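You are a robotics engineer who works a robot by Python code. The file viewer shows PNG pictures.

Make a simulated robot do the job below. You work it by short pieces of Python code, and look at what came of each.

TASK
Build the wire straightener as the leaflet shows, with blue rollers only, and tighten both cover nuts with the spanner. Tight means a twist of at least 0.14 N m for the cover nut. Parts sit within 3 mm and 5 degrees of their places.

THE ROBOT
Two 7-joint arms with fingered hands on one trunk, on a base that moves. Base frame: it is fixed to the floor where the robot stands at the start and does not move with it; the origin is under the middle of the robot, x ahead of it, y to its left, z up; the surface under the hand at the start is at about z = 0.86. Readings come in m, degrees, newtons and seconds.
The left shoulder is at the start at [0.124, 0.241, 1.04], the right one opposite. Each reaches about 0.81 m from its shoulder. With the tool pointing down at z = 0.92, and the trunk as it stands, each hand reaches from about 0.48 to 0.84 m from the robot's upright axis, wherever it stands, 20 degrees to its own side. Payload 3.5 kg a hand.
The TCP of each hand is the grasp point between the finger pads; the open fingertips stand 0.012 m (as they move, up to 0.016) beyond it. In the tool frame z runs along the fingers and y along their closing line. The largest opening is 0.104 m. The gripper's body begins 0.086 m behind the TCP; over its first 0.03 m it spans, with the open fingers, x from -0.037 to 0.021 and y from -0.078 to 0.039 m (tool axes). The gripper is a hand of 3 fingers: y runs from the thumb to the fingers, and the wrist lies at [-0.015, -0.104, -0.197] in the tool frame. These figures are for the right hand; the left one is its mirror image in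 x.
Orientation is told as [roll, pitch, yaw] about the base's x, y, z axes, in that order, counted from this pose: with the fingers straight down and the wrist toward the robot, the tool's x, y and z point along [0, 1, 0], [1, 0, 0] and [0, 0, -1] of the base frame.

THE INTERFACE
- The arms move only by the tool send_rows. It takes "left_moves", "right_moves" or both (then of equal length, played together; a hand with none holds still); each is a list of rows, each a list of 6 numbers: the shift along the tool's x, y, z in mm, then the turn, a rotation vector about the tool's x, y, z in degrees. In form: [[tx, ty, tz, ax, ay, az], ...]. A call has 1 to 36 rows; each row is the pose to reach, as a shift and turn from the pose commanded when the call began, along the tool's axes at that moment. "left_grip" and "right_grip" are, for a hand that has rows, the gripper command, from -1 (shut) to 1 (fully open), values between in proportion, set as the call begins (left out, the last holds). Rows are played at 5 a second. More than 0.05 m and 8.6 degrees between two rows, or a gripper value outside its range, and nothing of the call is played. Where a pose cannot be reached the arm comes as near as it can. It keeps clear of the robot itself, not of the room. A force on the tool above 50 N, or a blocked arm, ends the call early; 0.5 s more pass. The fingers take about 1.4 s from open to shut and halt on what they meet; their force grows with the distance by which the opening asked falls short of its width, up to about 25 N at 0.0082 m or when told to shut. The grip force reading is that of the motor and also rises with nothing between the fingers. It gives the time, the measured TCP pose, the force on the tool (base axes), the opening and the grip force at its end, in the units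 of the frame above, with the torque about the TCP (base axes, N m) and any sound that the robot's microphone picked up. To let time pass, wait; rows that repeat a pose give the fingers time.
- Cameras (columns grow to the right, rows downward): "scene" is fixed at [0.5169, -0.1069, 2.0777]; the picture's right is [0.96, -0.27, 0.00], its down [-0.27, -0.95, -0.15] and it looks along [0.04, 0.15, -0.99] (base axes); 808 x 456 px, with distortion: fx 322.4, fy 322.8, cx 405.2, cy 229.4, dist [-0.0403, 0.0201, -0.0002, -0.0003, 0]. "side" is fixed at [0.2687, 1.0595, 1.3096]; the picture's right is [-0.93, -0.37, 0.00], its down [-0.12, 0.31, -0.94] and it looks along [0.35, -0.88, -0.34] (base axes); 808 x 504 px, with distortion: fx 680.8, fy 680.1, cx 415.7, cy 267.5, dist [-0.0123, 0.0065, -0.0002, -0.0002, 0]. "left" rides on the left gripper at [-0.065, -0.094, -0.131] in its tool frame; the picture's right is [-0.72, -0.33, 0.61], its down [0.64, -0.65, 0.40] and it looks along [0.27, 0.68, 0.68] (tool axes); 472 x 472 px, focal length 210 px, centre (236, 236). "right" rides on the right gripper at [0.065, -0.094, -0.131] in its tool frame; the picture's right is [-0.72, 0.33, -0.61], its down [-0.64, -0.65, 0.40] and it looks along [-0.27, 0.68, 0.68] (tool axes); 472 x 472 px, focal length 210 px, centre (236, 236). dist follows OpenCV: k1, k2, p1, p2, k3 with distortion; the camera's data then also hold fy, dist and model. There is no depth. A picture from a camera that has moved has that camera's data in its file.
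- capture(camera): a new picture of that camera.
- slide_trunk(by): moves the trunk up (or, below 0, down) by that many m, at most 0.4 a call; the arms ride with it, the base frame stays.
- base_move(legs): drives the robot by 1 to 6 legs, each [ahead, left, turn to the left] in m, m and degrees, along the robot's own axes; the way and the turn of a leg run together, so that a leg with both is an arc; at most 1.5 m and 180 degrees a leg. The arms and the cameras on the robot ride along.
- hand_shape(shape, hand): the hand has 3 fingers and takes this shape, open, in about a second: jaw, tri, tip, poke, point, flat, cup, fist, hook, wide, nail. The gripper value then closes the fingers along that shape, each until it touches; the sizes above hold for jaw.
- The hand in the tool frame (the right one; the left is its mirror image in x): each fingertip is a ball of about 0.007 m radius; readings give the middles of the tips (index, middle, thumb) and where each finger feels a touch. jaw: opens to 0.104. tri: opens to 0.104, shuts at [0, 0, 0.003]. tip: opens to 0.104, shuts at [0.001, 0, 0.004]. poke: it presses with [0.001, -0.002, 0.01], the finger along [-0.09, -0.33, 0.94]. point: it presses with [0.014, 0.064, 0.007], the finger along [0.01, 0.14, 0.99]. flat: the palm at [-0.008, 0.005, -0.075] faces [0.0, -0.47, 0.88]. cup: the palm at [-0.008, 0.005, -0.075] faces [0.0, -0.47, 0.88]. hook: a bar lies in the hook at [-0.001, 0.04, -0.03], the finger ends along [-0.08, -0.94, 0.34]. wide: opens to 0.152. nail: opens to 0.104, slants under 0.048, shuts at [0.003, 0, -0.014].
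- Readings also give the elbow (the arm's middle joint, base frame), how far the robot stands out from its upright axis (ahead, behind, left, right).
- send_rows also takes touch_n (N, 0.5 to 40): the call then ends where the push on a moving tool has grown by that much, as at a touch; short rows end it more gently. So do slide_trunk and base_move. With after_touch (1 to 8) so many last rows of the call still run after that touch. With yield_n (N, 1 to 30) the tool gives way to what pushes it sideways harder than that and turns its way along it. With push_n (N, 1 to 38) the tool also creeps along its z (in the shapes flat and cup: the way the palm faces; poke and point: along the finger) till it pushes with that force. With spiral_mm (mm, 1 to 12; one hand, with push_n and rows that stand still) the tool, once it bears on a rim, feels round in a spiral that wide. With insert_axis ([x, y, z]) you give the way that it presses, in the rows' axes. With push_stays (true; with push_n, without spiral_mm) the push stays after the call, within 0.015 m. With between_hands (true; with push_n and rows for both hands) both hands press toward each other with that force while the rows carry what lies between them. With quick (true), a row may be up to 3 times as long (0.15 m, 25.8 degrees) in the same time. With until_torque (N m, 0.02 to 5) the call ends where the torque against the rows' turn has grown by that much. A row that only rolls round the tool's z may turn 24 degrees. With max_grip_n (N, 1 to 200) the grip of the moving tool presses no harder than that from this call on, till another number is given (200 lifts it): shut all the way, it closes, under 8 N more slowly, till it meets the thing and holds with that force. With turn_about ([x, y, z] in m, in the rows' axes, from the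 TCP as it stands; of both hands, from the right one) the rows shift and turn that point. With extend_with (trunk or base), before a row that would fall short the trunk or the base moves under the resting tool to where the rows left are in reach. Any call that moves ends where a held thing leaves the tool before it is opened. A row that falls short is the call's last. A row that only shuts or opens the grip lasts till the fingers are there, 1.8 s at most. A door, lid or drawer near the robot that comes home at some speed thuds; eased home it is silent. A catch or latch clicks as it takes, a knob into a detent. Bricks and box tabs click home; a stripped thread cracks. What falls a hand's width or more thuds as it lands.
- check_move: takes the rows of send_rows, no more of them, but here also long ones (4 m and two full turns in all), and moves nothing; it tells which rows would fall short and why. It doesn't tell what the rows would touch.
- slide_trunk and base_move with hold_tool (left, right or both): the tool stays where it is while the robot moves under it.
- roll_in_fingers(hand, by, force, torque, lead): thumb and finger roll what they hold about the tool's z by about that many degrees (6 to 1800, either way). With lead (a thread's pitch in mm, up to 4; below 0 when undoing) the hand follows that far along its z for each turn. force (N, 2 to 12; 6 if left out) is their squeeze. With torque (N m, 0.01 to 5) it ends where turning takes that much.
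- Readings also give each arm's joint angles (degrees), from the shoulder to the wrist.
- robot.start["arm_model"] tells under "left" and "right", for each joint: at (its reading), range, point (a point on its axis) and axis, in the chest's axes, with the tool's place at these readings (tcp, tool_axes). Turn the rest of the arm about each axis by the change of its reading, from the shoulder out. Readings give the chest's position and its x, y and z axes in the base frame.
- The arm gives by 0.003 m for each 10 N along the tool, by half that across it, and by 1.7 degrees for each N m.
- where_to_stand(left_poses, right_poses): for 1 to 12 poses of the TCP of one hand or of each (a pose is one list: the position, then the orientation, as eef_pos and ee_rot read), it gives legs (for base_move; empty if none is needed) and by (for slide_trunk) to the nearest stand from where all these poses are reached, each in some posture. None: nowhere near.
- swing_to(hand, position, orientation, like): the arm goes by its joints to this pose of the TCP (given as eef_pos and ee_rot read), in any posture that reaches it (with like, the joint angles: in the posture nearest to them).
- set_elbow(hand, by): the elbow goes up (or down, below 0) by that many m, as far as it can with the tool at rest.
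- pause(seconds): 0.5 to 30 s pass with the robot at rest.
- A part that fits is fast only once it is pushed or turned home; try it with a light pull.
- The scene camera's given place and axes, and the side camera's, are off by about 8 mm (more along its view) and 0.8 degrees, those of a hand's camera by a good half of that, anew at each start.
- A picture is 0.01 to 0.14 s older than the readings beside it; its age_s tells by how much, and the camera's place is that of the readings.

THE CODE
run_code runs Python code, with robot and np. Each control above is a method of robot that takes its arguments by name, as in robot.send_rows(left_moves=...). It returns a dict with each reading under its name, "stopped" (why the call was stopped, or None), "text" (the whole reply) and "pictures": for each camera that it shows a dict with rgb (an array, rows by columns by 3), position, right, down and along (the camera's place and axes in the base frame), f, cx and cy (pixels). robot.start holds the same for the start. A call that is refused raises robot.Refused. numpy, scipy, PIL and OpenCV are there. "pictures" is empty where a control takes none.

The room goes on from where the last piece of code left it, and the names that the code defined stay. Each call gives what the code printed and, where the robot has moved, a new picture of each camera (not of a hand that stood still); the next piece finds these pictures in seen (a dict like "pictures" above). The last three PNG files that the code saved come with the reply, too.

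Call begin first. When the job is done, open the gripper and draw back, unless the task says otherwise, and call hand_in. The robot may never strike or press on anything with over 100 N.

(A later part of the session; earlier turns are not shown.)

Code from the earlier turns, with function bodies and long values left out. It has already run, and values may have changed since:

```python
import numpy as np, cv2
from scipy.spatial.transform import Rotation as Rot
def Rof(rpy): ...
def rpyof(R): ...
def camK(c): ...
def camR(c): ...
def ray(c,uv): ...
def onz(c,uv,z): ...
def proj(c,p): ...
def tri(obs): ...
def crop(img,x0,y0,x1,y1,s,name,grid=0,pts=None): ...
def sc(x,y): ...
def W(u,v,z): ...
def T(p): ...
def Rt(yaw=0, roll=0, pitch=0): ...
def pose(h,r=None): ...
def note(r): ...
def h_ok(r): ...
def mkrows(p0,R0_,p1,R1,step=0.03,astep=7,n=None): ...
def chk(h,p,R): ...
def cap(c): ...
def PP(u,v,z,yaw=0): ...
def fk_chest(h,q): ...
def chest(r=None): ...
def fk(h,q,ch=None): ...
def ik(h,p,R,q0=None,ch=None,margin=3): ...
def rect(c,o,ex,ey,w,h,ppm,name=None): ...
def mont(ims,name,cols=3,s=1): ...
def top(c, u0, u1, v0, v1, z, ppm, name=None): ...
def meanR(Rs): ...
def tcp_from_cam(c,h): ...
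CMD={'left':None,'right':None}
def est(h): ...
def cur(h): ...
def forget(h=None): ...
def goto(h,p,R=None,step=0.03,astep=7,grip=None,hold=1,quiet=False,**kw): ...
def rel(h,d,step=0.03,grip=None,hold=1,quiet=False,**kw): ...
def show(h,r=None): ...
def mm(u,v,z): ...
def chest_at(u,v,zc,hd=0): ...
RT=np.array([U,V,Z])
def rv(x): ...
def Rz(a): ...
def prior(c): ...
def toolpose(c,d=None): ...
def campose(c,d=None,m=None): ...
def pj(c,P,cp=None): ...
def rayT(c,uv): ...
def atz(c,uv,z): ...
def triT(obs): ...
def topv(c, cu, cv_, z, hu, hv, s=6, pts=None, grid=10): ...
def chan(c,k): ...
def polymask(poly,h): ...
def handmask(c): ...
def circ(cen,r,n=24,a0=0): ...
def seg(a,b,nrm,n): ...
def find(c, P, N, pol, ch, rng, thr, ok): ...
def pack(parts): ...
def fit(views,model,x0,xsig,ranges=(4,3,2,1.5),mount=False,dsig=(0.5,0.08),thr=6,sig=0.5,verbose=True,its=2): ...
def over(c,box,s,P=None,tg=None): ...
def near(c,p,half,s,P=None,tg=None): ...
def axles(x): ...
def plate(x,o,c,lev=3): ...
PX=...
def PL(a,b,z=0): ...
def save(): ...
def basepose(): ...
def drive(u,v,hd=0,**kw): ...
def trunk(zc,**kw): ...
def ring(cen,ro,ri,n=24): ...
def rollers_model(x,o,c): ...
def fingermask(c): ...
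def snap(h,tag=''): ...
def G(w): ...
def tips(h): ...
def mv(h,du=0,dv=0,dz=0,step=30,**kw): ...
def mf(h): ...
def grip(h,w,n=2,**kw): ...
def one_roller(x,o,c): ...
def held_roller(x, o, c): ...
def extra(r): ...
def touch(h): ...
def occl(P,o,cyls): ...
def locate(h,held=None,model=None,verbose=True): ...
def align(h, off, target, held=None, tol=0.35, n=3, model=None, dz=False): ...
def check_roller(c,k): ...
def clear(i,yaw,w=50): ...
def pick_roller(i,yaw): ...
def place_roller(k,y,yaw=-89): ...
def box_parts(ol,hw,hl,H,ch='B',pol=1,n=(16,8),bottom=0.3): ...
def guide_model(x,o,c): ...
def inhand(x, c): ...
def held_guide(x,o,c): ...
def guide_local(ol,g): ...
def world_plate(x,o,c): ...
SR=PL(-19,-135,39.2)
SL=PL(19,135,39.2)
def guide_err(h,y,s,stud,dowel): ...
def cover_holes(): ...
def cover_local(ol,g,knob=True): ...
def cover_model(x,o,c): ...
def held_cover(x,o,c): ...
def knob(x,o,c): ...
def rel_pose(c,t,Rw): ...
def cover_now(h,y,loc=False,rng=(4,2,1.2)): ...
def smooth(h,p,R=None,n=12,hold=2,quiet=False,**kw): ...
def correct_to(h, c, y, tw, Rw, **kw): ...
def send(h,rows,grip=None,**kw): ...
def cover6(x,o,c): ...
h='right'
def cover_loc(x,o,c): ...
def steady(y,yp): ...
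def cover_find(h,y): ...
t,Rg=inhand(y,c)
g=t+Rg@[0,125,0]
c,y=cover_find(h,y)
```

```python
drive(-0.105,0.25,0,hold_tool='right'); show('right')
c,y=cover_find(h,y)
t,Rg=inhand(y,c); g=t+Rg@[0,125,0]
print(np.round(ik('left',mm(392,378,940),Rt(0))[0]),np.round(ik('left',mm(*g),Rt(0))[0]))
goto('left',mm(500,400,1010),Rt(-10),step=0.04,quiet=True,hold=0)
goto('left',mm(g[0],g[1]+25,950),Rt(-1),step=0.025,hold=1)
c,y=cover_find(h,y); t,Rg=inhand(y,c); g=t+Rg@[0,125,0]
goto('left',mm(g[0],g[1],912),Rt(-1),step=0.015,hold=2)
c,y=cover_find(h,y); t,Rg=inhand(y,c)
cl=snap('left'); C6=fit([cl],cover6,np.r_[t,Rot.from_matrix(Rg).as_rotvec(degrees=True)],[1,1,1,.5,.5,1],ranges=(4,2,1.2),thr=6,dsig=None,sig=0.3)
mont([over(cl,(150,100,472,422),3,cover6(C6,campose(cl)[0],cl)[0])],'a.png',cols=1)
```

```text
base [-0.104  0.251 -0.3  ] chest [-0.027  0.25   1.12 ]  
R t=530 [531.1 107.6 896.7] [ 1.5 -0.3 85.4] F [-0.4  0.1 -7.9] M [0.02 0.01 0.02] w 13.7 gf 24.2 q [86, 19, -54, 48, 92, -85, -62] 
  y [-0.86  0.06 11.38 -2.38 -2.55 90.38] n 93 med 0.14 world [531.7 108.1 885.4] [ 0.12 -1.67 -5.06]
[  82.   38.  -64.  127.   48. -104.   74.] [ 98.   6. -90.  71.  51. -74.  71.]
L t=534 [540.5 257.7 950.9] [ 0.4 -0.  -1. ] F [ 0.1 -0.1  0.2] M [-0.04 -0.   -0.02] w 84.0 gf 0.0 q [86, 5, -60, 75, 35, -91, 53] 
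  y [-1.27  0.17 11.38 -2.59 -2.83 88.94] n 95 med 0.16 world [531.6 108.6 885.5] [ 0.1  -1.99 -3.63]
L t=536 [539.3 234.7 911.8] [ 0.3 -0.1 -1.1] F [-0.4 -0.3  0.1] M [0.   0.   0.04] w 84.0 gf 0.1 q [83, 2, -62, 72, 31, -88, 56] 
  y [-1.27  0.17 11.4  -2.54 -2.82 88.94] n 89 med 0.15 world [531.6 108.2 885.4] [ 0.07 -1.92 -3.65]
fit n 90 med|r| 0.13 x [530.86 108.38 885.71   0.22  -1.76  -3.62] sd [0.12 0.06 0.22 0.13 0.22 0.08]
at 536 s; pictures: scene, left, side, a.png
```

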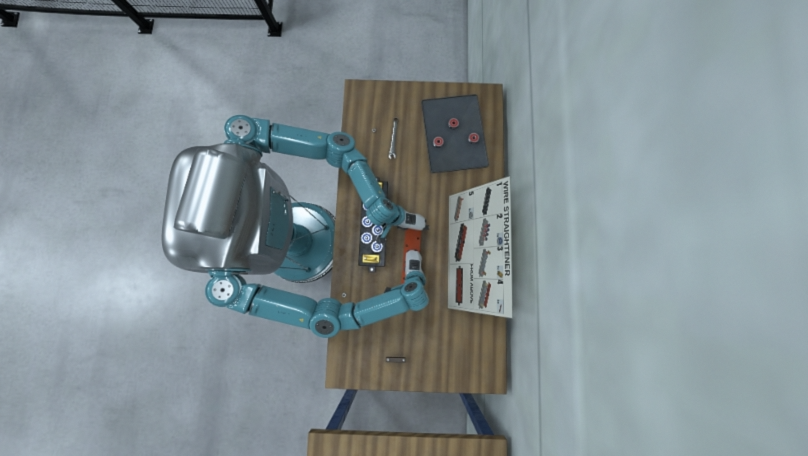

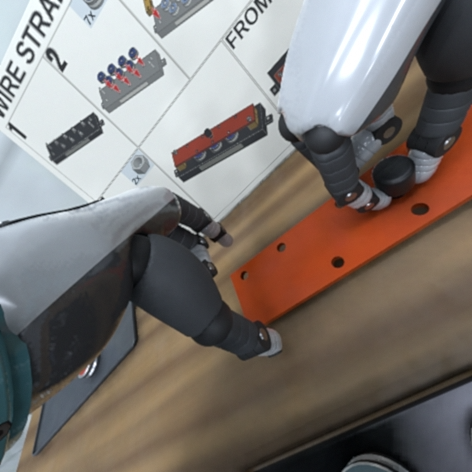

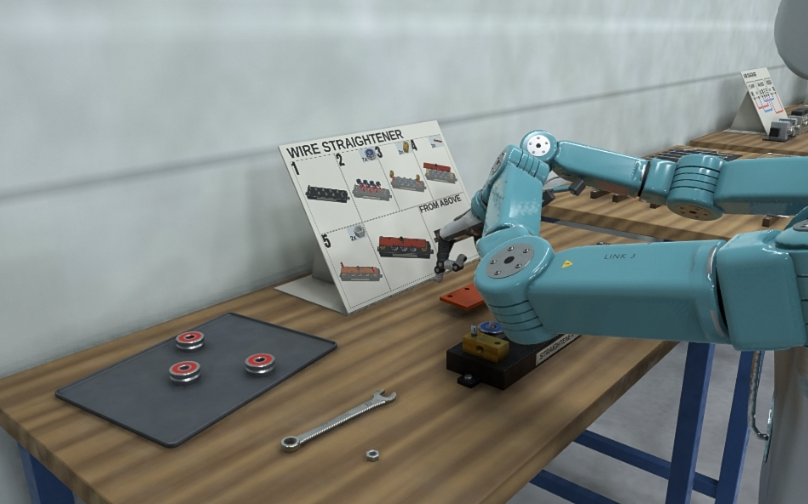

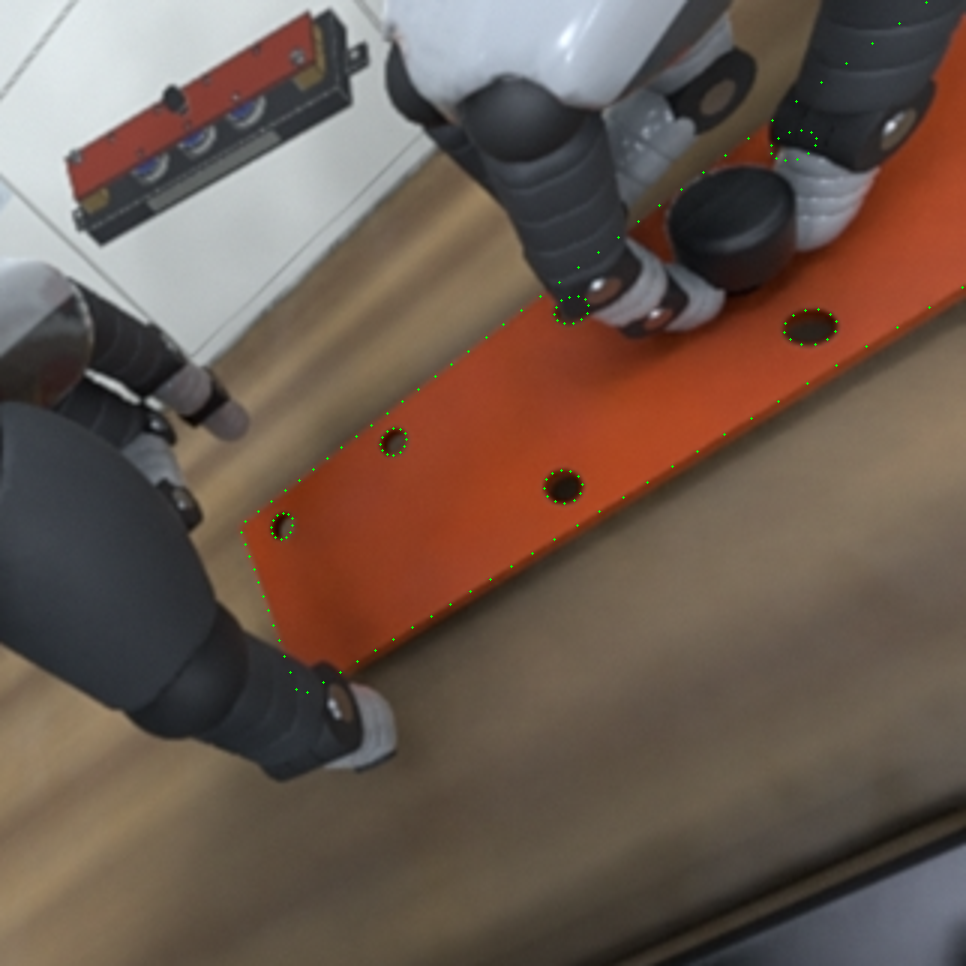

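```python
Rg=rv(C6[3:]); g=C6[:3]+Rg@[0,125,-2.8]
Rl=RT.T@Rg@rv([0,-0.8,0])@RT@Rt(0)
tgt=g-RT@Rl@np.array([0,-0.5,3.6])
goto('left',mm(tgt[0],tgt[1],900),Rl,step=0.01,hold=1,quiet=True)
goto('left',mm(*tgt),Rl,step=0.005,hold=2,touch_n=4)
def cover_left(c,C6):
    x=fit([c],cover6,C6,[1.5,1.5,1.5,.7,.7,2],ranges=(5,3,2,1.2),thr=6,dsig=None,sig=0.3); return x
cl=snap('left'); C6=cover_left(cl,C6); p,R=toolpose(cl); e=R.T@(C6[:3]+rv(C6[3:])@[0,125,-2.8]-p); print('mid of edge in tool',e)
if abs(e[2]-3.6)>0.8 or abs(e[1]+0.5)>1.5:
    send('left',[[0,e[1]+0.5,e[2]-3.6,0,0,0]]*3)
    cl=snap('left'); C6=cover_left(cl,C6); p,R=toolpose(cl); e=R.T@(C6[:3]+rv(C6[3:])@[0,125,-2.8]-p); print('mid of edge in tool',e)
assert abs(e[2]-3.6)<1.3 and abs(e[1])<4
grip('left',0,max_grip_n=10,n=4); print(touch('left'),tips('left')); show('right')
cl=snap('left'); C6=cover_left(cl,C6); c,y=cover_find(h,y)
mont([over(cl,(150,100,472,422),3,cover6(C6,campose(cl)[0],cl)[0])],'a.png',cols=1)
```

```text
L t=538 [538.6 233.2 887.7] [ 0.4 -2.4 -3.4] F [-0.2 -0.4  0.8] M [0.   0.02 0.01] w 84.0 gf 0.0 q [80, 4, -64, 75, 28, -84, 56] 
fit n 78 med|r| 0.11 x [530.88 108.77 885.87   0.08  -1.68  -3.7 ] sd [0.14 0.06 0.19 0.11 0.18 0.09]
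mid of edge in tool [-0.0627 -0.1084  4.3348]
L t=540 [538.6 233.2 887.7] [ 0.5 -2.4 -3.4] F [ 0.5 -1.1 -0.5] M [-0.01  0.02 -0.01] w 51.8 gf 9.8 q [80, 4, -64, 75, 28, -84, 56] 
['left_touch: [[0.0001, 0.0279, 0.004], -, [0.0001, -0.0313, 0.0025]]'] [[0.0, 31.6, 4.5], [8.6, -3.0, -56.7], [-0.2, -35.6, 3.0]]
R t=540 [530.5 107.9 896.9] [ 1.5 -0.4 85.3] F [ 0.1 -0.1 -7.6] M [0.   0.03 0.06] w 13.7 gf 24.9 q [86, 19, -54, 48, 92, -85, -62] 
fit n 74 med|r| 0.11 x [531.41 109.02 886.23   0.19  -2.1   -2.53] sd [0.14 0.06 0.19 0.11 0.18 0.09]
  y [-1.49  0.21 11.26 -2.77 -3.02 87.78] n 89 med 0.14 world [531.8 108.5 885.6] [ 0.11 -2.23 -2.5 ]
at 540 s; pictures: scene, left, side, a.png
```

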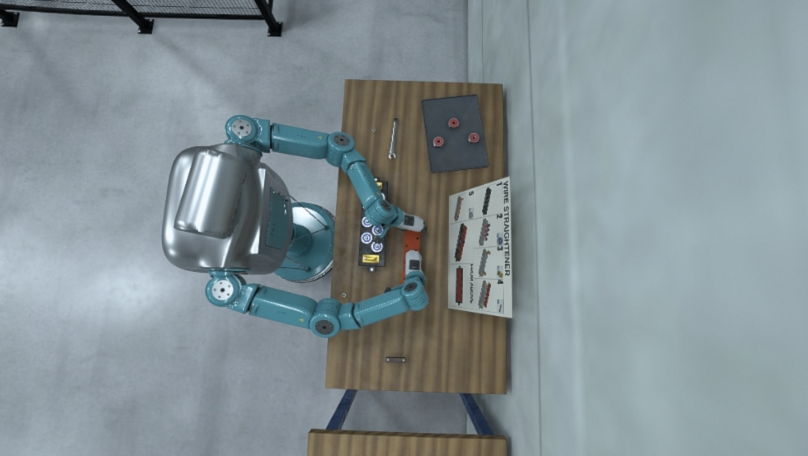

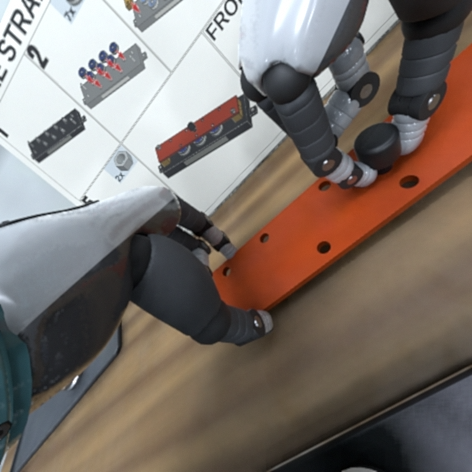

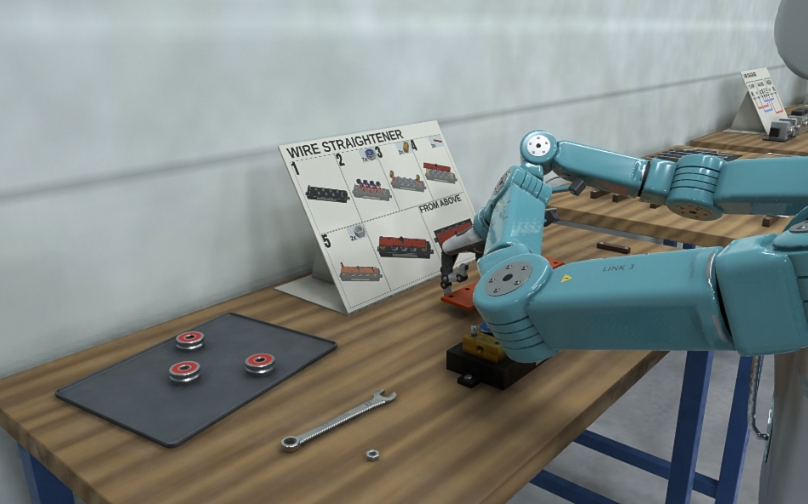

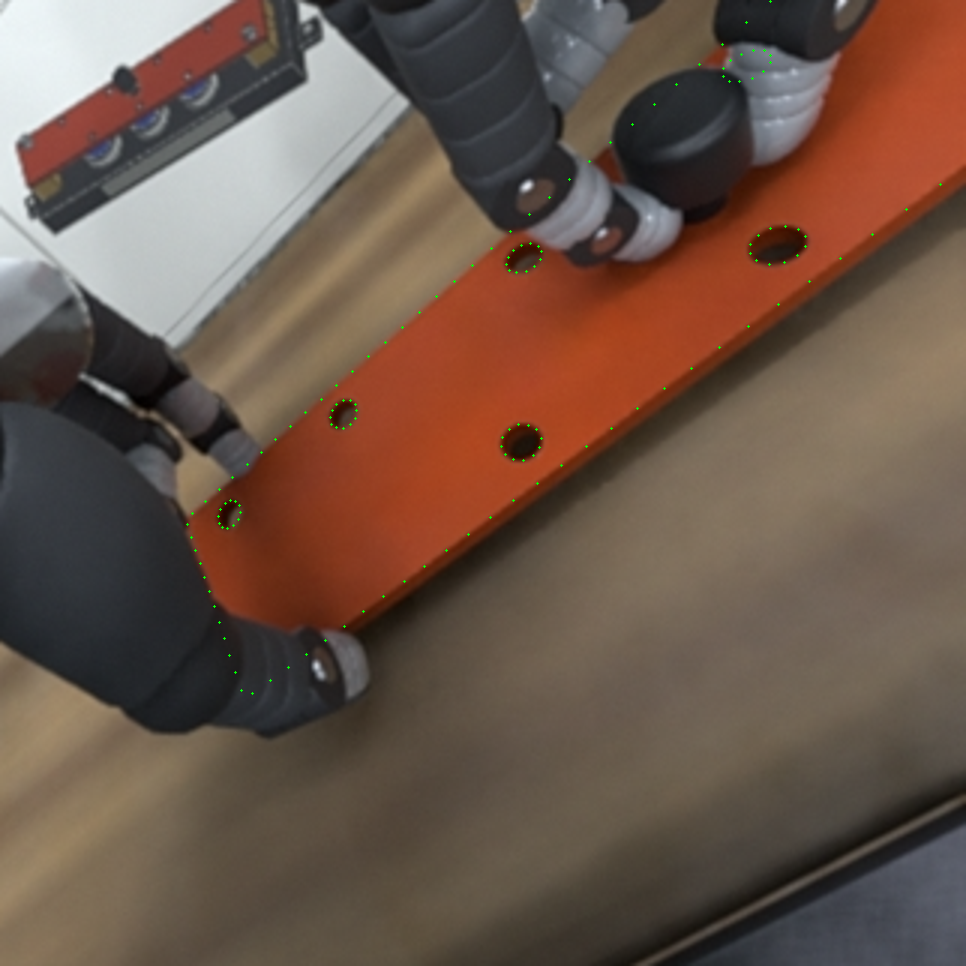

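```python
lib11=r'''
def both(t,Rg,tw,Rw,n=10,hold=2,lin=False,**kw):
    dR=Rot.from_matrix(Rw@Rg.T).as_rotvec(degrees=True); t=np.array(t,float); tw=np.array(tw,float)
    s=list(np.arange(1,n+1)/n if lin else (1-np.cos(np.pi*np.arange(1,n+1)/n))/2)+[1.]*hold; a={}; end={}
    for h in ('left','right'):
        p0,Rc=cur(h); p=RT@p0*1000; rows=[]
        for f in s:
            D_=rv(dR*f); p1=RT.T@(t+(tw-t)*f+D_@(p-t))/1000; R1=RT.T@D_@RT@Rc
            rows.append([float(x) for x in mkrows(p0,Rc,p1,R1,n=1)[0]])
        a[h+'_moves']=rows; end[h]=(p1,R1)
    r=note(robot.send_rows(**a,**kw))
    for line in extra(r): print('  >>',line)
    for h in end: CMD[h]=None if r['stopped'] else end[h]
    show('left'); show('right')
    if r['stopped'] and 'as much as was asked' not in r['stopped']: raise RuntimeError(r['stopped'])
    return r
def box_occl(P,o,t,R,hw,hl,th):
    hit=np.zeros(len(P),bool); Pl=(P-t)@R; ol=(o-t)@R
    for z in (0,-th):
        s=(z-Pl[:,2])/(ol[2]-Pl[:,2]); q=Pl+(ol-Pl)*s[:,None]; hit|=(s>0)&(np.abs(q[:,0])<hw)&(np.abs(q[:,1])<hl)
    return hit
def cover_and_plate(x,o,c):
    A=cover6(x,o,c); B=list(world_plate(0,o,c))
    oc=c.get('occ2',[]); A=list(A); A[4]=A[4]&~occl(A[0],o,oc)
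    B[4]=B[4]&~box_occl(B[0],o,x[:3],rv(x[3:]),32,153,6)&~occl(B[0],o,oc)
    return tuple(np.concatenate([a,b]) for a,b in zip(A,B))
def see_cover(x0,rng=(4,2.5,1.5,1.2),hands=('left','right')):
    cs=[snap(h) for h in hands]
    for c in cs:
        if c['h']=='left' and 'right' in hands:
            p=toolpose(cs[1])[0]; c['occ2']=[(p[0],p[1]+18,20,p[2]-8,p[2]+200),(p[0],p[1]-18,20,p[2]-8,p[2]+200)]
    x=fit(cs,cover_and_plate,x0,[3,3,3,2,2,3],ranges=rng,thr=6,dsig=(0.6,0.06),sig=0.35)
    R=rv(x[3:]); eL=SL-(x[:3]+R@[19,135,-5.5]); eR=SR-(x[:3]+R@[-19,-135,-5.5])
    print('  d',[np.round(c['d'][:3],2) for c in cs],'left stud',np.round(eL,2),'right stud',np.round(eR,2))
    return cs,x,eL,eR
'''
open('lib11.py','w').write(lib11); exec(lib11)
cs,C6,eL,eR=see_cover(C6)
tw=np.array([525,130,895.]); both(C6[:3],rv(C6[3:]),tw,Rz(-0.88),n=10)
cs,C6,eL,eR=see_cover(np.r_[tw,0,0,-0.88])
tw=np.array([500,253,900.]); both(C6[:3],rv(C6[3:]),tw,Rz(-0.88),n=20)
cs,C6,eL,eR=see_cover(np.r_[tw,0,0,-0.88]); print(touch('left'),touch('right'))
```

```text
fit n 332 med|r| 0.17 x [531.53 109.09 886.22   0.09  -2.26  -2.51] sd [0.18 0.26 0.27 0.09 0.19 0.06]
  d [array([ 0.05,  0.06, -0.05]), array([-0.27,  0.65,  0.63])] left stud [-145.59  144.93   45.88] right stud [-137.97  143.62   48.05]
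L t=544 [530.  254.4 895.1] [ 0.3 -0.5 -1.8] F [ 0.  -0.7  1.5] M [-0.04 -0.01 -0.02] w 52.1 gf 10.1 q [81, 7, -64, 79, 31, -87, 57] 
R t=544 [523.5 129.1 907.2] [ 3.4 -0.  86.9] F [ 0.2  0.3 -8.1] M [-0.12  0.04 -0.05] w 13.7 gf 24.9 q [87, 16, -54, 46, 92, -87, -60] 
fit n 347 med|r| 0.15 x [525.31 129.44 895.51  -0.62  -0.64  -1.45] sd [0.12 0.16 0.25 0.09 0.18 0.06]
  d [array([-0.2 , -0.16, -0.12]), array([ 0.35, -0.05, -0.06])] left stud [-136.77  124.21   38.91] right stud [-134.05  123.76   36.44]
L t=548 [501.9 378.3 902. ] [ 0.7  0.1 -1.4] F [-0.3  0.9  0.3] M [-0.01 -0.03 -0.07] w 51.3 gf 10.1 q [76, 28, -58, 100, 38, -90, 54] 
R t=548 [497.6 253.6 911.6] [ 4.2 -0.7 87.5] F [ 0.2 -0.4 -7.9] M [-0.01 -0.03 -0.05] w 13.6 gf 25.0 q [87, 5, -55, 50, 88, -82, -48] 
fit n 403 med|r| 0.17 x [498.6  253.38 900.08   0.22   0.4   -0.83] sd [0.08 0.08 0.17 0.08 0.2  0.05]
  d [array([-0.02,  0.3 , -0.45]), array([ 0.13, -0.08, -0.02])] left stud [-108.5    -0.05   32.73] right stud [-108.71   -0.02   33.48]
['left_touch: [[0.0003, 0.0277, 0.004], -, [0.0, -0.03, 0.0026]]'] ['right_touch: [[0.0022, 0.0115, 0.0015], -, [0.0007, -0.0116, 0.001]]']
at 548 s; pictures: scene, right, left, side
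```

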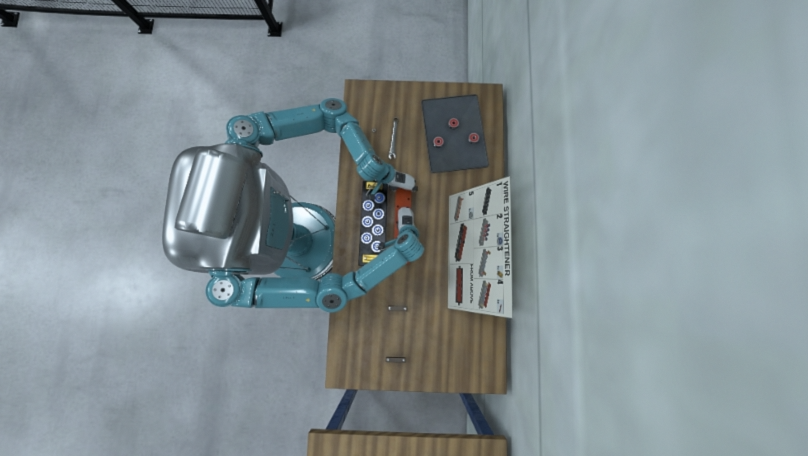

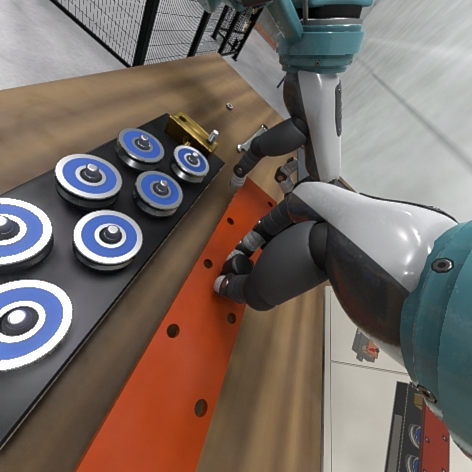

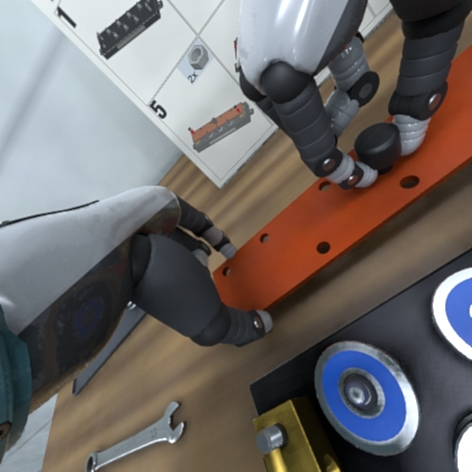

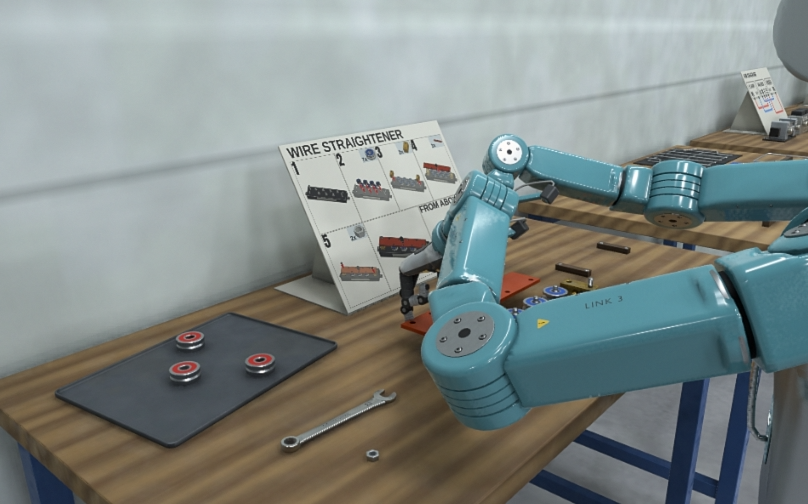

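```python
tw=np.array([497,253.4,947.]); both(C6[:3],rv(C6[3:]),tw,Rz(-0.88),n=9)
cs,C6,eL,eR=see_cover(np.r_[tw,0,0,-0.88]); assert min(-eL[2],-eR[2])>10
tw=np.array([PX[0],PX[1],947.]); both(C6[:3],rv(C6[3:]),tw,Rz(-0.88),n=16)
cs,C6,eL,eR=see_cover(np.r_[tw,0,0,-0.88]); print(touch('left'),touch('right'))
mont([over(cs[0],(150,100,472,422),2.6,None,cs[0]['last'][0]),over(cs[1],(20,150,342,472),2.6,None,cs[1]['last'][0])],'a.png',cols=2)
```

```text
L t=550 [500.1 378.  948.4] [ 0.7  0.2 -1.5] F [ 0.4  0.2 -0.1] M [-0.01 -0.   -0.04] w 51.3 gf 10.4 q [80, 27, -55, 100, 41, -95, 52] 
R t=550 [496.  253.2 959.2] [ 4.2 -0.7 87.5] F [-0.2 -0.2 -8.4] M [-0.02  0.    0.04] w 13.6 gf 24.5 q [92, 5, -55, 50, 90, -85, -45] 
fit n 440 med|r| 0.21 x [496.7  253.3  947.51   0.07   0.15  -1.06] sd [0.09 0.09 0.2  0.09 0.21 0.06]
  d [array([ 0.47, -0.2 , -0.18]), array([-0.09,  0.02, -0.13])] left stud [-107.17    0.13  -14.43] right stud [-106.28   -0.01  -14.22]
L t=554 [391.9 378.8 947.4] [ 0.6 -0.1 -1.4] F [-0.2  0.4  1. ] M [-0.   -0.03 -0.02] w 51.2 gf 10.3 q [81, 36, -61, 127, 47, -104, 71] 
R t=554 [389.3 253.7 958.1] [ 4.1 -0.4 87.6] F [ 0.2 -0.7 -8.6] M [-0.08  0.02  0.05] w 13.7 gf 24.4 q [83, 18, -56, 91, 89, -83, -20] 
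fit n 200 med|r| 0.15 x [390.06 253.53 946.56  -0.07   0.11  -0.38] sd [0.11 0.1  0.22 0.09 0.21 0.06]
  d [array([ 0.42, -0.62, -0.46]), array([-0.35, -0.2 , -0.07])] left stud [  1.07  -0.33 -13.18] right stud [ -1.24   0.02 -13.57]
['left_touch: [[0.0005, 0.0268, 0.0042], -, [-0.0003, -0.0315, 0.0033]]'] ['right_touch: [[0.0019, 0.0111, 0.002], -, [0.0014, -0.0116, 0.0024]]']
at 554 s; pictures: scene, right, left, side, a.png
```

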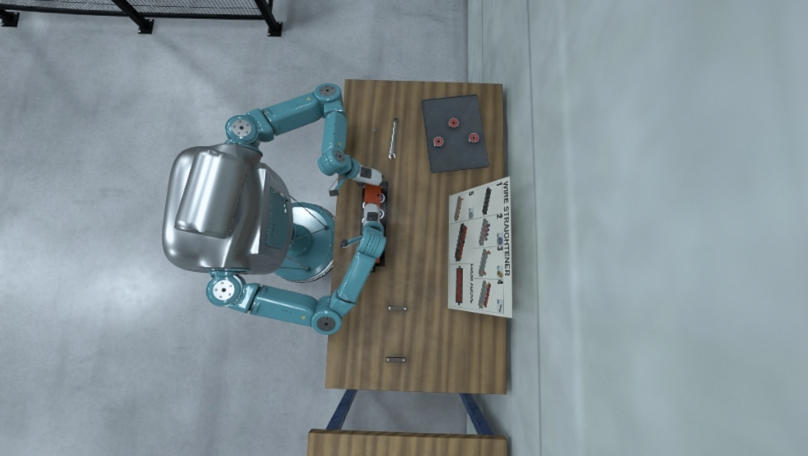

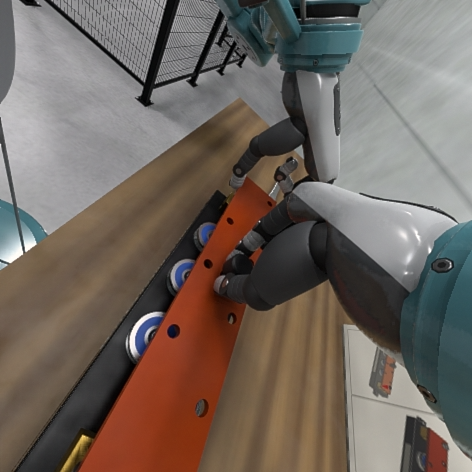

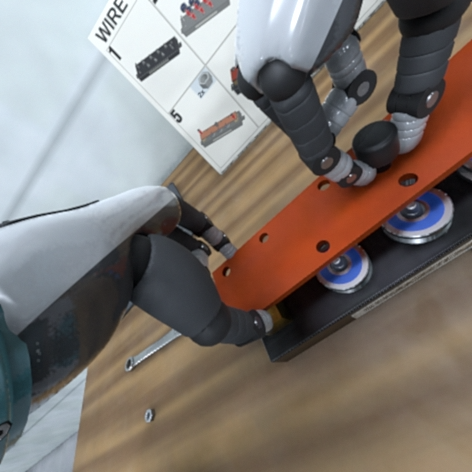

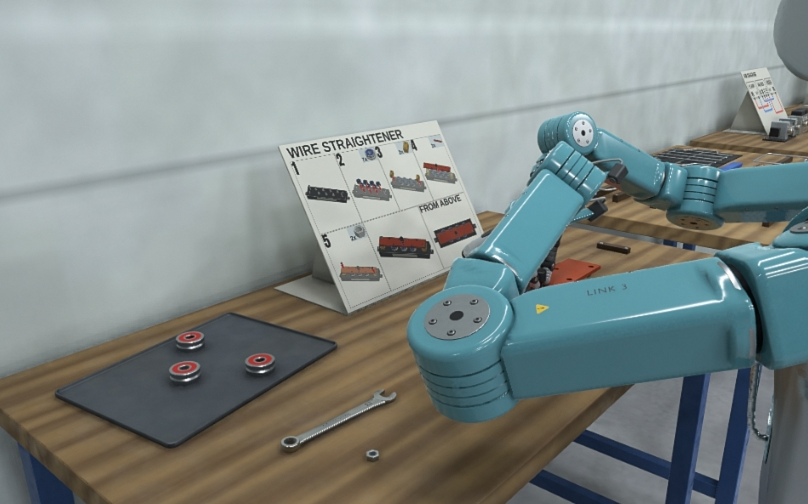

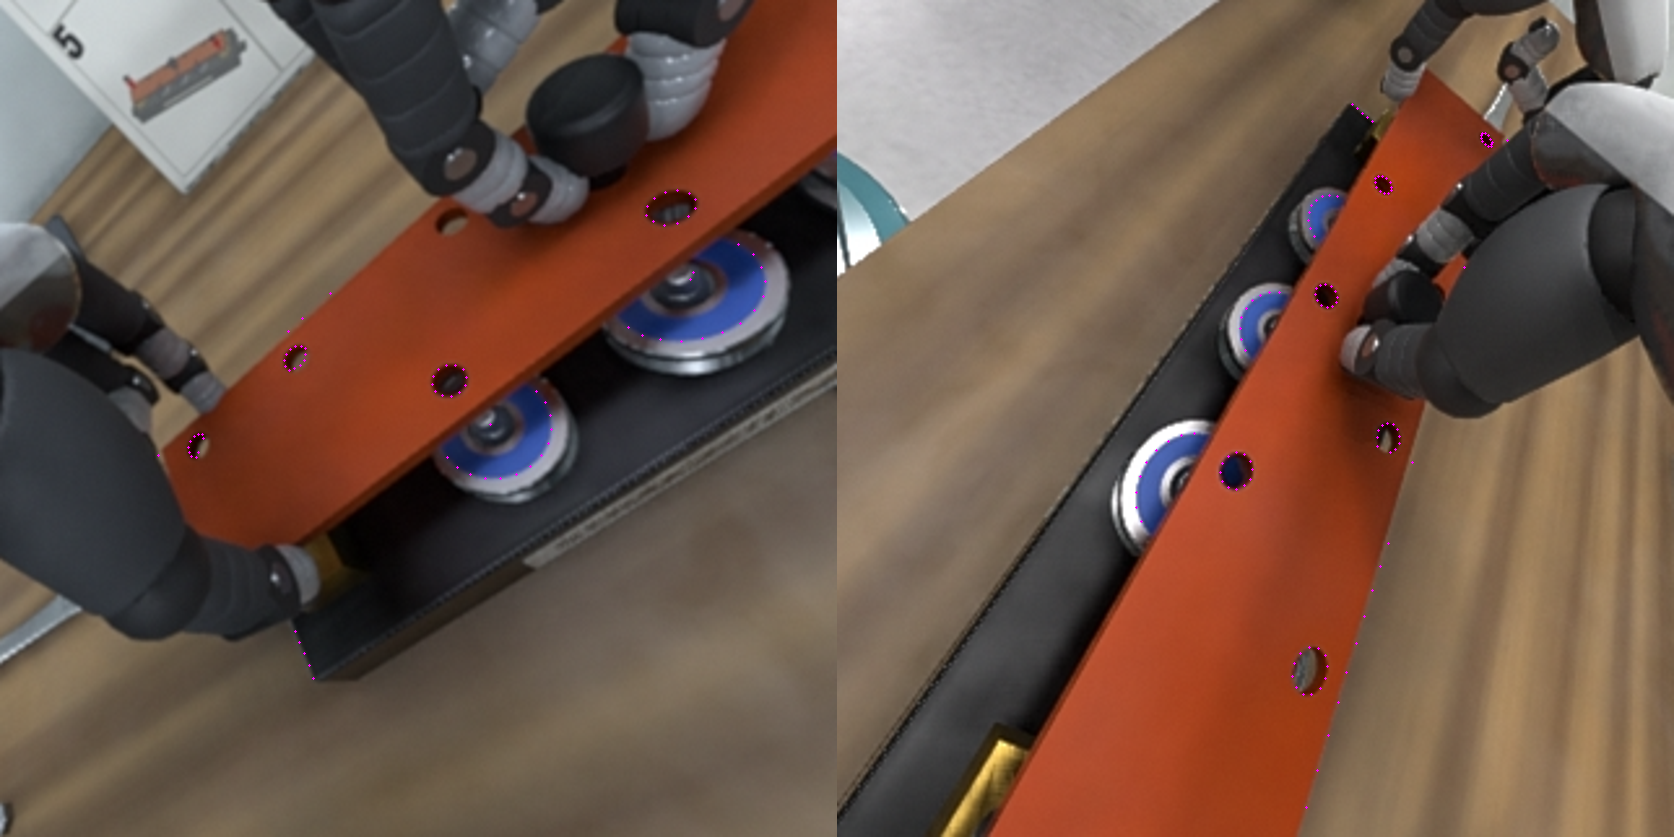

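```python
tw=np.array([PX[0],PX[1],936.5]); both(C6[:3],rv(C6[3:]),tw,Rz(-0.88),n=5)
for i in range(4):
    cs,C6,eL,eR=see_cover(np.r_[tw,0,0,-0.88],rng=(2.5,1.5,1.2))
    if max(np.linalg.norm(eL[:2]),np.linalg.norm(eR[:2]))<0.55 or i==3: break
    tt=C6[:3]+0.8*(tw-C6[:3]); rr=C6[3:]+0.8*(np.array([0,0,-0.88])-C6[3:])
    both(C6[:3],rv(C6[3:]),tt,rv(rr),n=2)
```

```text
L t=556 [393.4 378.1 937.2] [ 0.6 -0.2 -2. ] F [-0.3  0.1  0.6] M [-0.03  0.01  0.01] w 51.5 gf 10.2 q [80, 37, -62, 126, 46, -103, 70] 
R t=556 [389.6 253.  949.1] [ 3.7 -0.3 87.1] F [ 0.3 -0.4 -7.8] M [-0.08 -0.01  0.01] w 13.7 gf 25.3 q [82, 19, -57, 91, 87, -82, -20] 
fit n 190 med|r| 0.16 x [390.8  253.35 937.04  -0.14  -0.13  -0.91] sd [0.11 0.1  0.22 0.09 0.2  0.06]
  d [array([ 0.69,  0.02, -0.14]), array([ 0.51,  0.2 , -0.2 ])] left stud [-0.94  0.04 -3.56] right stud [-0.75  0.01 -4.15]
L t=557 [393.3 378.2 937.1] [ 0.6 -0.2 -1.9] F [-0.7  0.1  1.1] M [-0.01 -0.    0.  ] w 51.4 gf 10.4 q [80, 37, -62, 126, 46, -103, 70] 
R t=557 [388.9 253.7 947.7] [ 3.8 -0.7 87.1] F [-0.8 -0.6 -8.6] M [-0.06  0.01 -0.01] w 13.7 gf 24.9 q [81, 19, -57, 92, 87, -81, -20] 
fit n 181 med|r| 0.11 x [389.76 253.18 936.17   0.18   0.15  -1.21] sd [0.11 0.11 0.23 0.09 0.2  0.06]
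  d [array([ 0.32, -0.16, -0.01]), array([-0.26, -0.7 , -0.27])] left stud [-0.58  0.3  -3.36] right stud [ 1.01  0.04 -2.62]
L t=558 [392.6 377.8 937.4] [ 0.6 -0.1 -1.5] F [-1.3 -0.2 -0.2] M [0.04 0.02 0.01] w 51.4 gf 10.0 q [80, 37, -62, 127, 46, -103, 71] 
R t=558 [389.5 253.5 947.6] [ 3.9 -0.5 87.5] F [-0.1 -0.  -8.5] M [-0.03  0.02  0.03] w 13.7 gf 25.2 q [81, 19, -57, 91, 88, -82, -21] 
fit n 179 med|r| 0.13 x [390.06 253.4  936.3   -0.     0.14  -0.84] sd [0.11 0.1  0.22 0.09 0.2  0.06]
  d [array([ 0.69,  0.02, -0.35]), array([-0.26, -0.17,  0.01])] left stud [ 0.   -0.05 -3.05] right stud [-0.16 -0.02 -3.17]
at 558 s; pictures: scene, right, left, side
```

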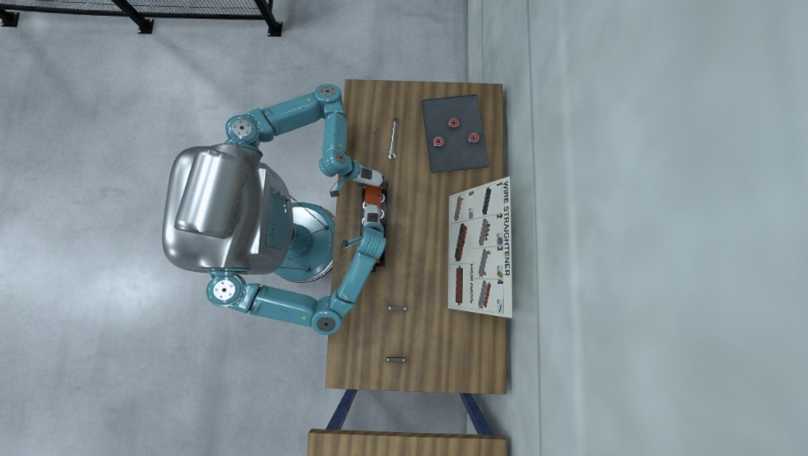

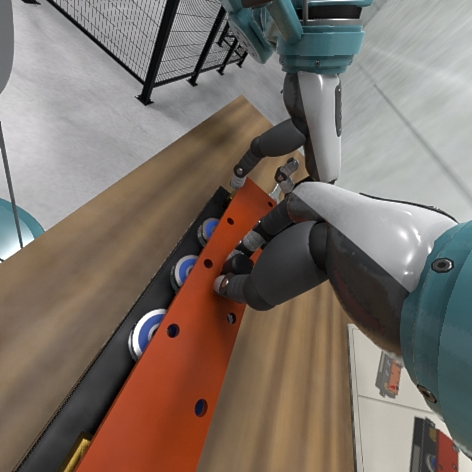

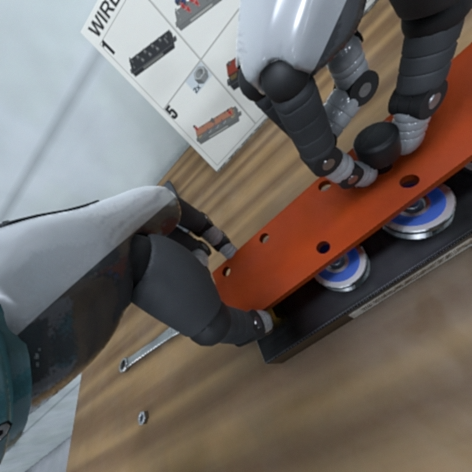

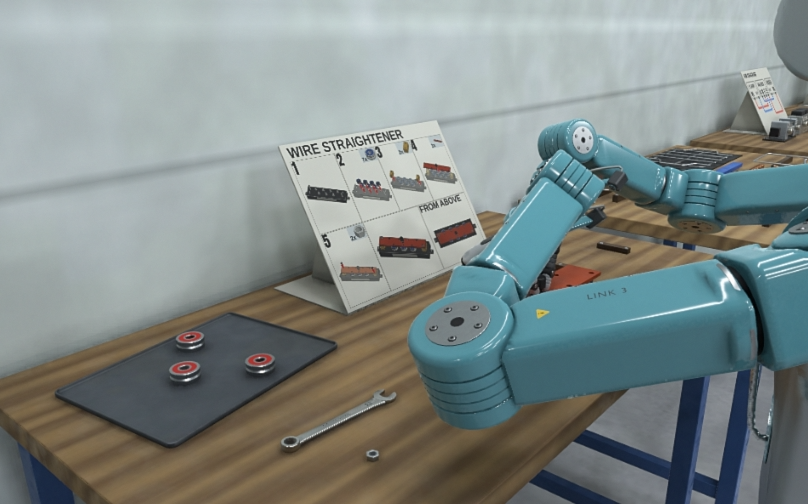

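```python
r=both(C6[:3],rv(C6[3:]),C6[:3]-[0,0,9],rv(C6[3:]),n=12,lin=True,hold=1,touch_n=4)
cs,C6,eL,eR=see_cover(C6-[0,0,8,0,0,0],rng=(5,3,1.5,1.2))
mont([near(cs[0],SL,30,12),np.array(crop(cap('scene'),350,165,410,285,6,None))],'a.png',cols=2)
```

```text
L t=560 [392.1 377.2 929.3] [ 0.6 -0.1 -1.4] F [ 0.6  0.2 -0.4] M [-0.01 -0.01  0.01] w 51.4 gf 9.6 q [79, 37, -63, 127, 44, -103, 71] 
R t=560 [388.5 253.3 939.2] [ 3.9 -0.6 87.6] F [ 0.4 -0.6 -7.9] M [0.01 0.03 0.02] w 13.7 gf 25.1 q [80, 19, -57, 91, 87, -81, -21] 
fit n 178 med|r| 0.17 x [389.98 253.06 927.59   0.57  -0.06  -0.53] sd [0.11 0.12 0.23 0.1  0.22 0.07]
  d [array([ 0.66,  0.22, -0.22]), array([ 0.35, -0.34, -0.3 ])] left stud [0.8  0.13 4.22] right stud [-0.84  0.37  6.97]
at 561 s; pictures: scene, right, left, side, a.png
```

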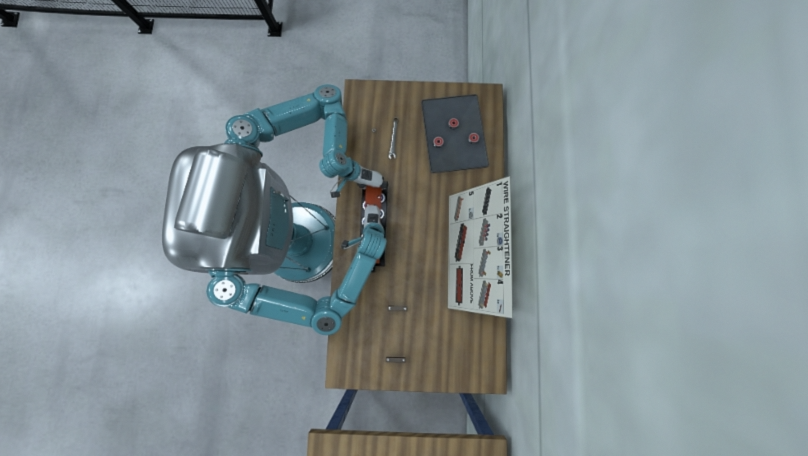

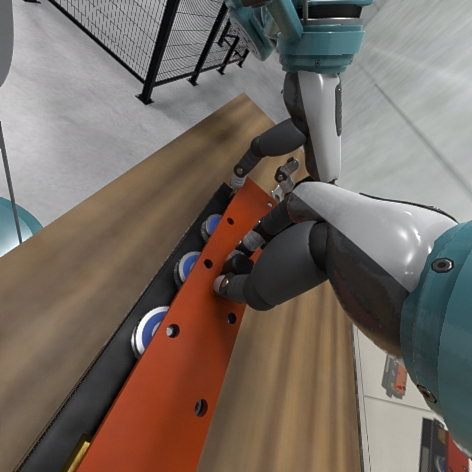

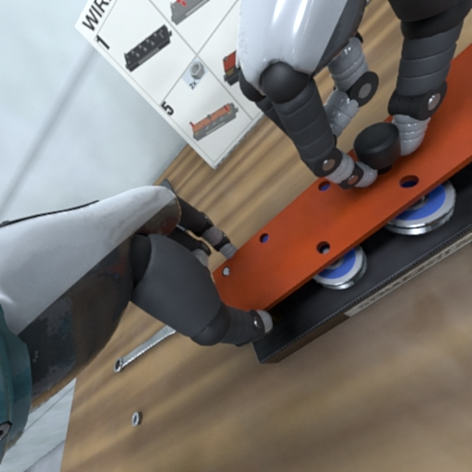

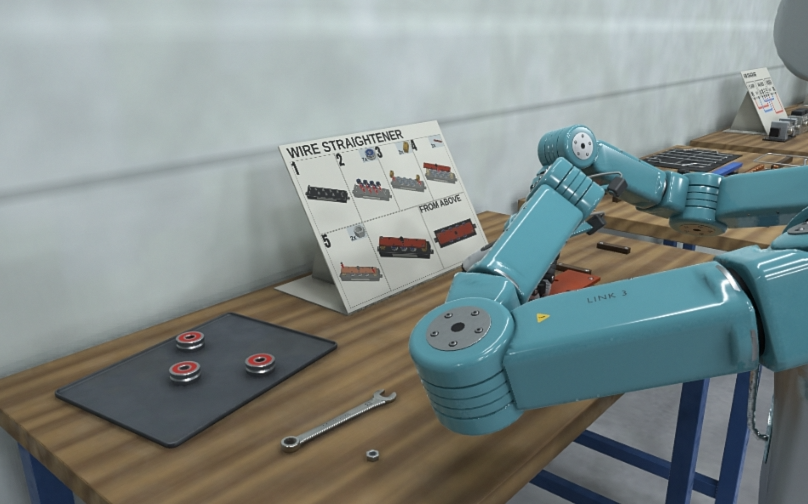

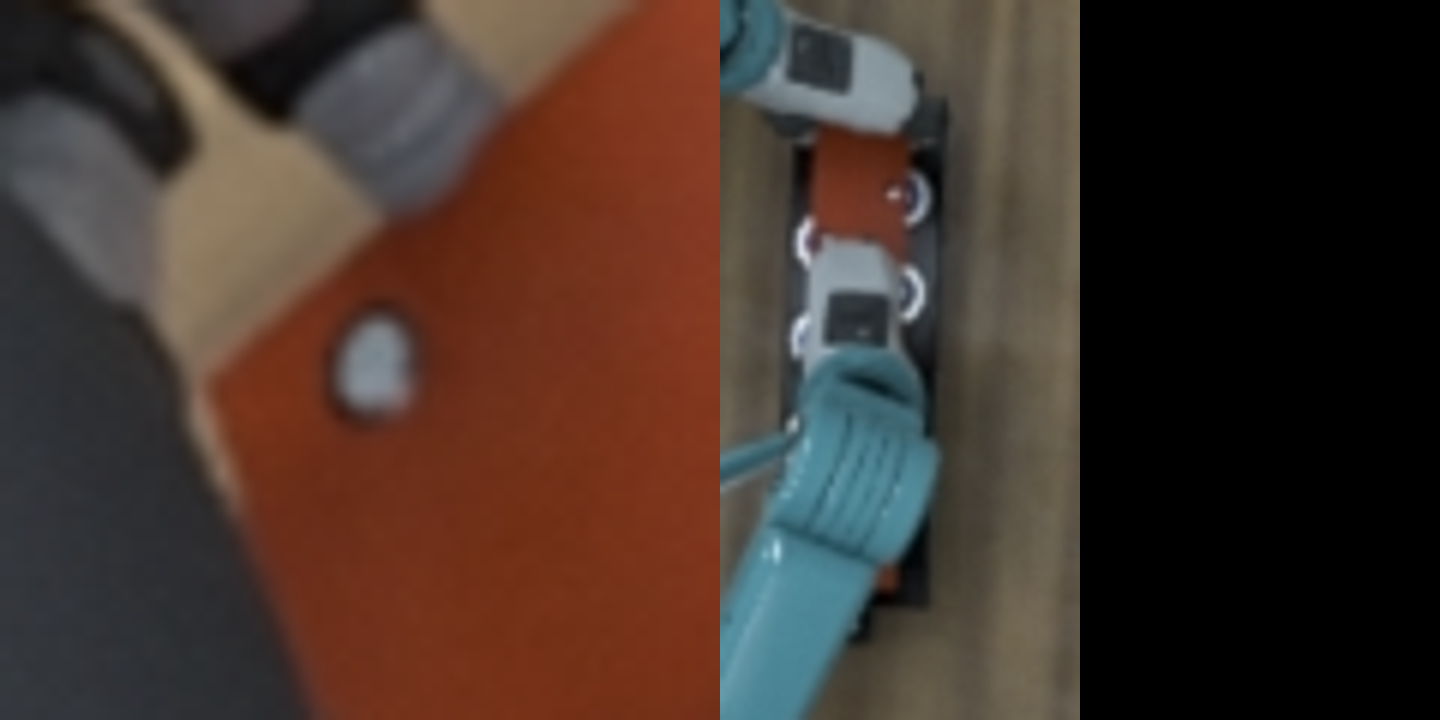

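```python
r=both(C6[:3],rv(C6[3:]),C6[:3]-[0,0,4],rv([0.1,0,-0.8]),n=6,lin=True,hold=1,touch_n=4)
cs,C6,eL,eR=see_cover(C6-[0,0,4,0,0,0],rng=(4,2.5,1.5,1.2))
assert min(eL[2],eR[2])>6.5
grip('left',74); mv('left',dz=35,step=10,hold=1)
r=mv('right',dz=-10,step=0.8,touch_n=6,hold=1)
cs,C6,eL,eR=see_cover(np.r_[PX[:2],918.5,0,0,-0.88],rng=(5,3,1.5,1.2))
mont([over(cs[0],(150,100,472,422),2.6),over(cs[1],(20,150,342,472),2.6)],'a.png',cols=2)
```

```text
L t=562 [392.4 377.5 922.9] [ 0.1 -0.1 -1.5] F [ 0.2 -0.2 -0.1] M [ 0.01 -0.03 -0.05] w 51.4 gf 9.4 q [78, 37, -63, 127, 44, -101, 71] 
R t=562 [388.6 253.  933.8] [ 3.9 -0.  87.1] F [ 0.   0.6 -8.4] M [-0.04  0.03  0.01] w 13.7 gf 24.7 q [80, 19, -57, 92, 86, -81, -21] 
fit n 161 med|r| 0.20 x [389.8  252.91 923.03  -0.14  -0.08  -0.99] sd [0.12 0.14 0.26 0.12 0.22 0.08]
  d [array([0.75, 0.17, 0.02]), array([0.38, 0.3 , 0.15])] left stud [-0.1   0.51 10.46] right stud [0.43 0.42 9.86]
L t=564 [392.4 377.7 922.9] [ 0.1 -0.1 -1.5] F [0.3 0.7 0.2] M [ 0.02  0.01 -0.02] w 74.1 gf 0.0 q [78, 37, -63, 127, 44, -101, 71] 
L t=565 [392.7 377.8 957.8] [ 0.1 -0.2 -1.9] F [-0.2  0.7  0.8] M [ 0.01  0.01 -0.05] w 74.1 gf 0.1 q [83, 37, -61, 126, 50, -104, 71] 
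R t=567 [389.  252.5 931.2] [ 3.9  0.3 87.3] F [ 0.3  0.6 -4.4] M [-0.16  0.01  0.07] w 13.7 gf 25.0 q [80, 19, -57, 91, 86, -81, -21] STOP: stopped in row 9 (right hand): the force on the tool changed by as much as was asked; the commanded pose now lies on the row's line, as far along as the tool got
fit n 172 med|r| 0.27 x [389.9  253.03 920.41  -0.62  -0.91  -1.2 ] sd [0.13 0.16 0.29 0.11 0.28 0.08]
  d [array([ 0.02,  0.85, -0.47]), array([0.11, 0.25, 0.42])] left stud [-0.78  0.53 13.91] right stud [ 0.74  0.27 11.65]
at 567 s; pictures: scene, right, left, side, a.png
```

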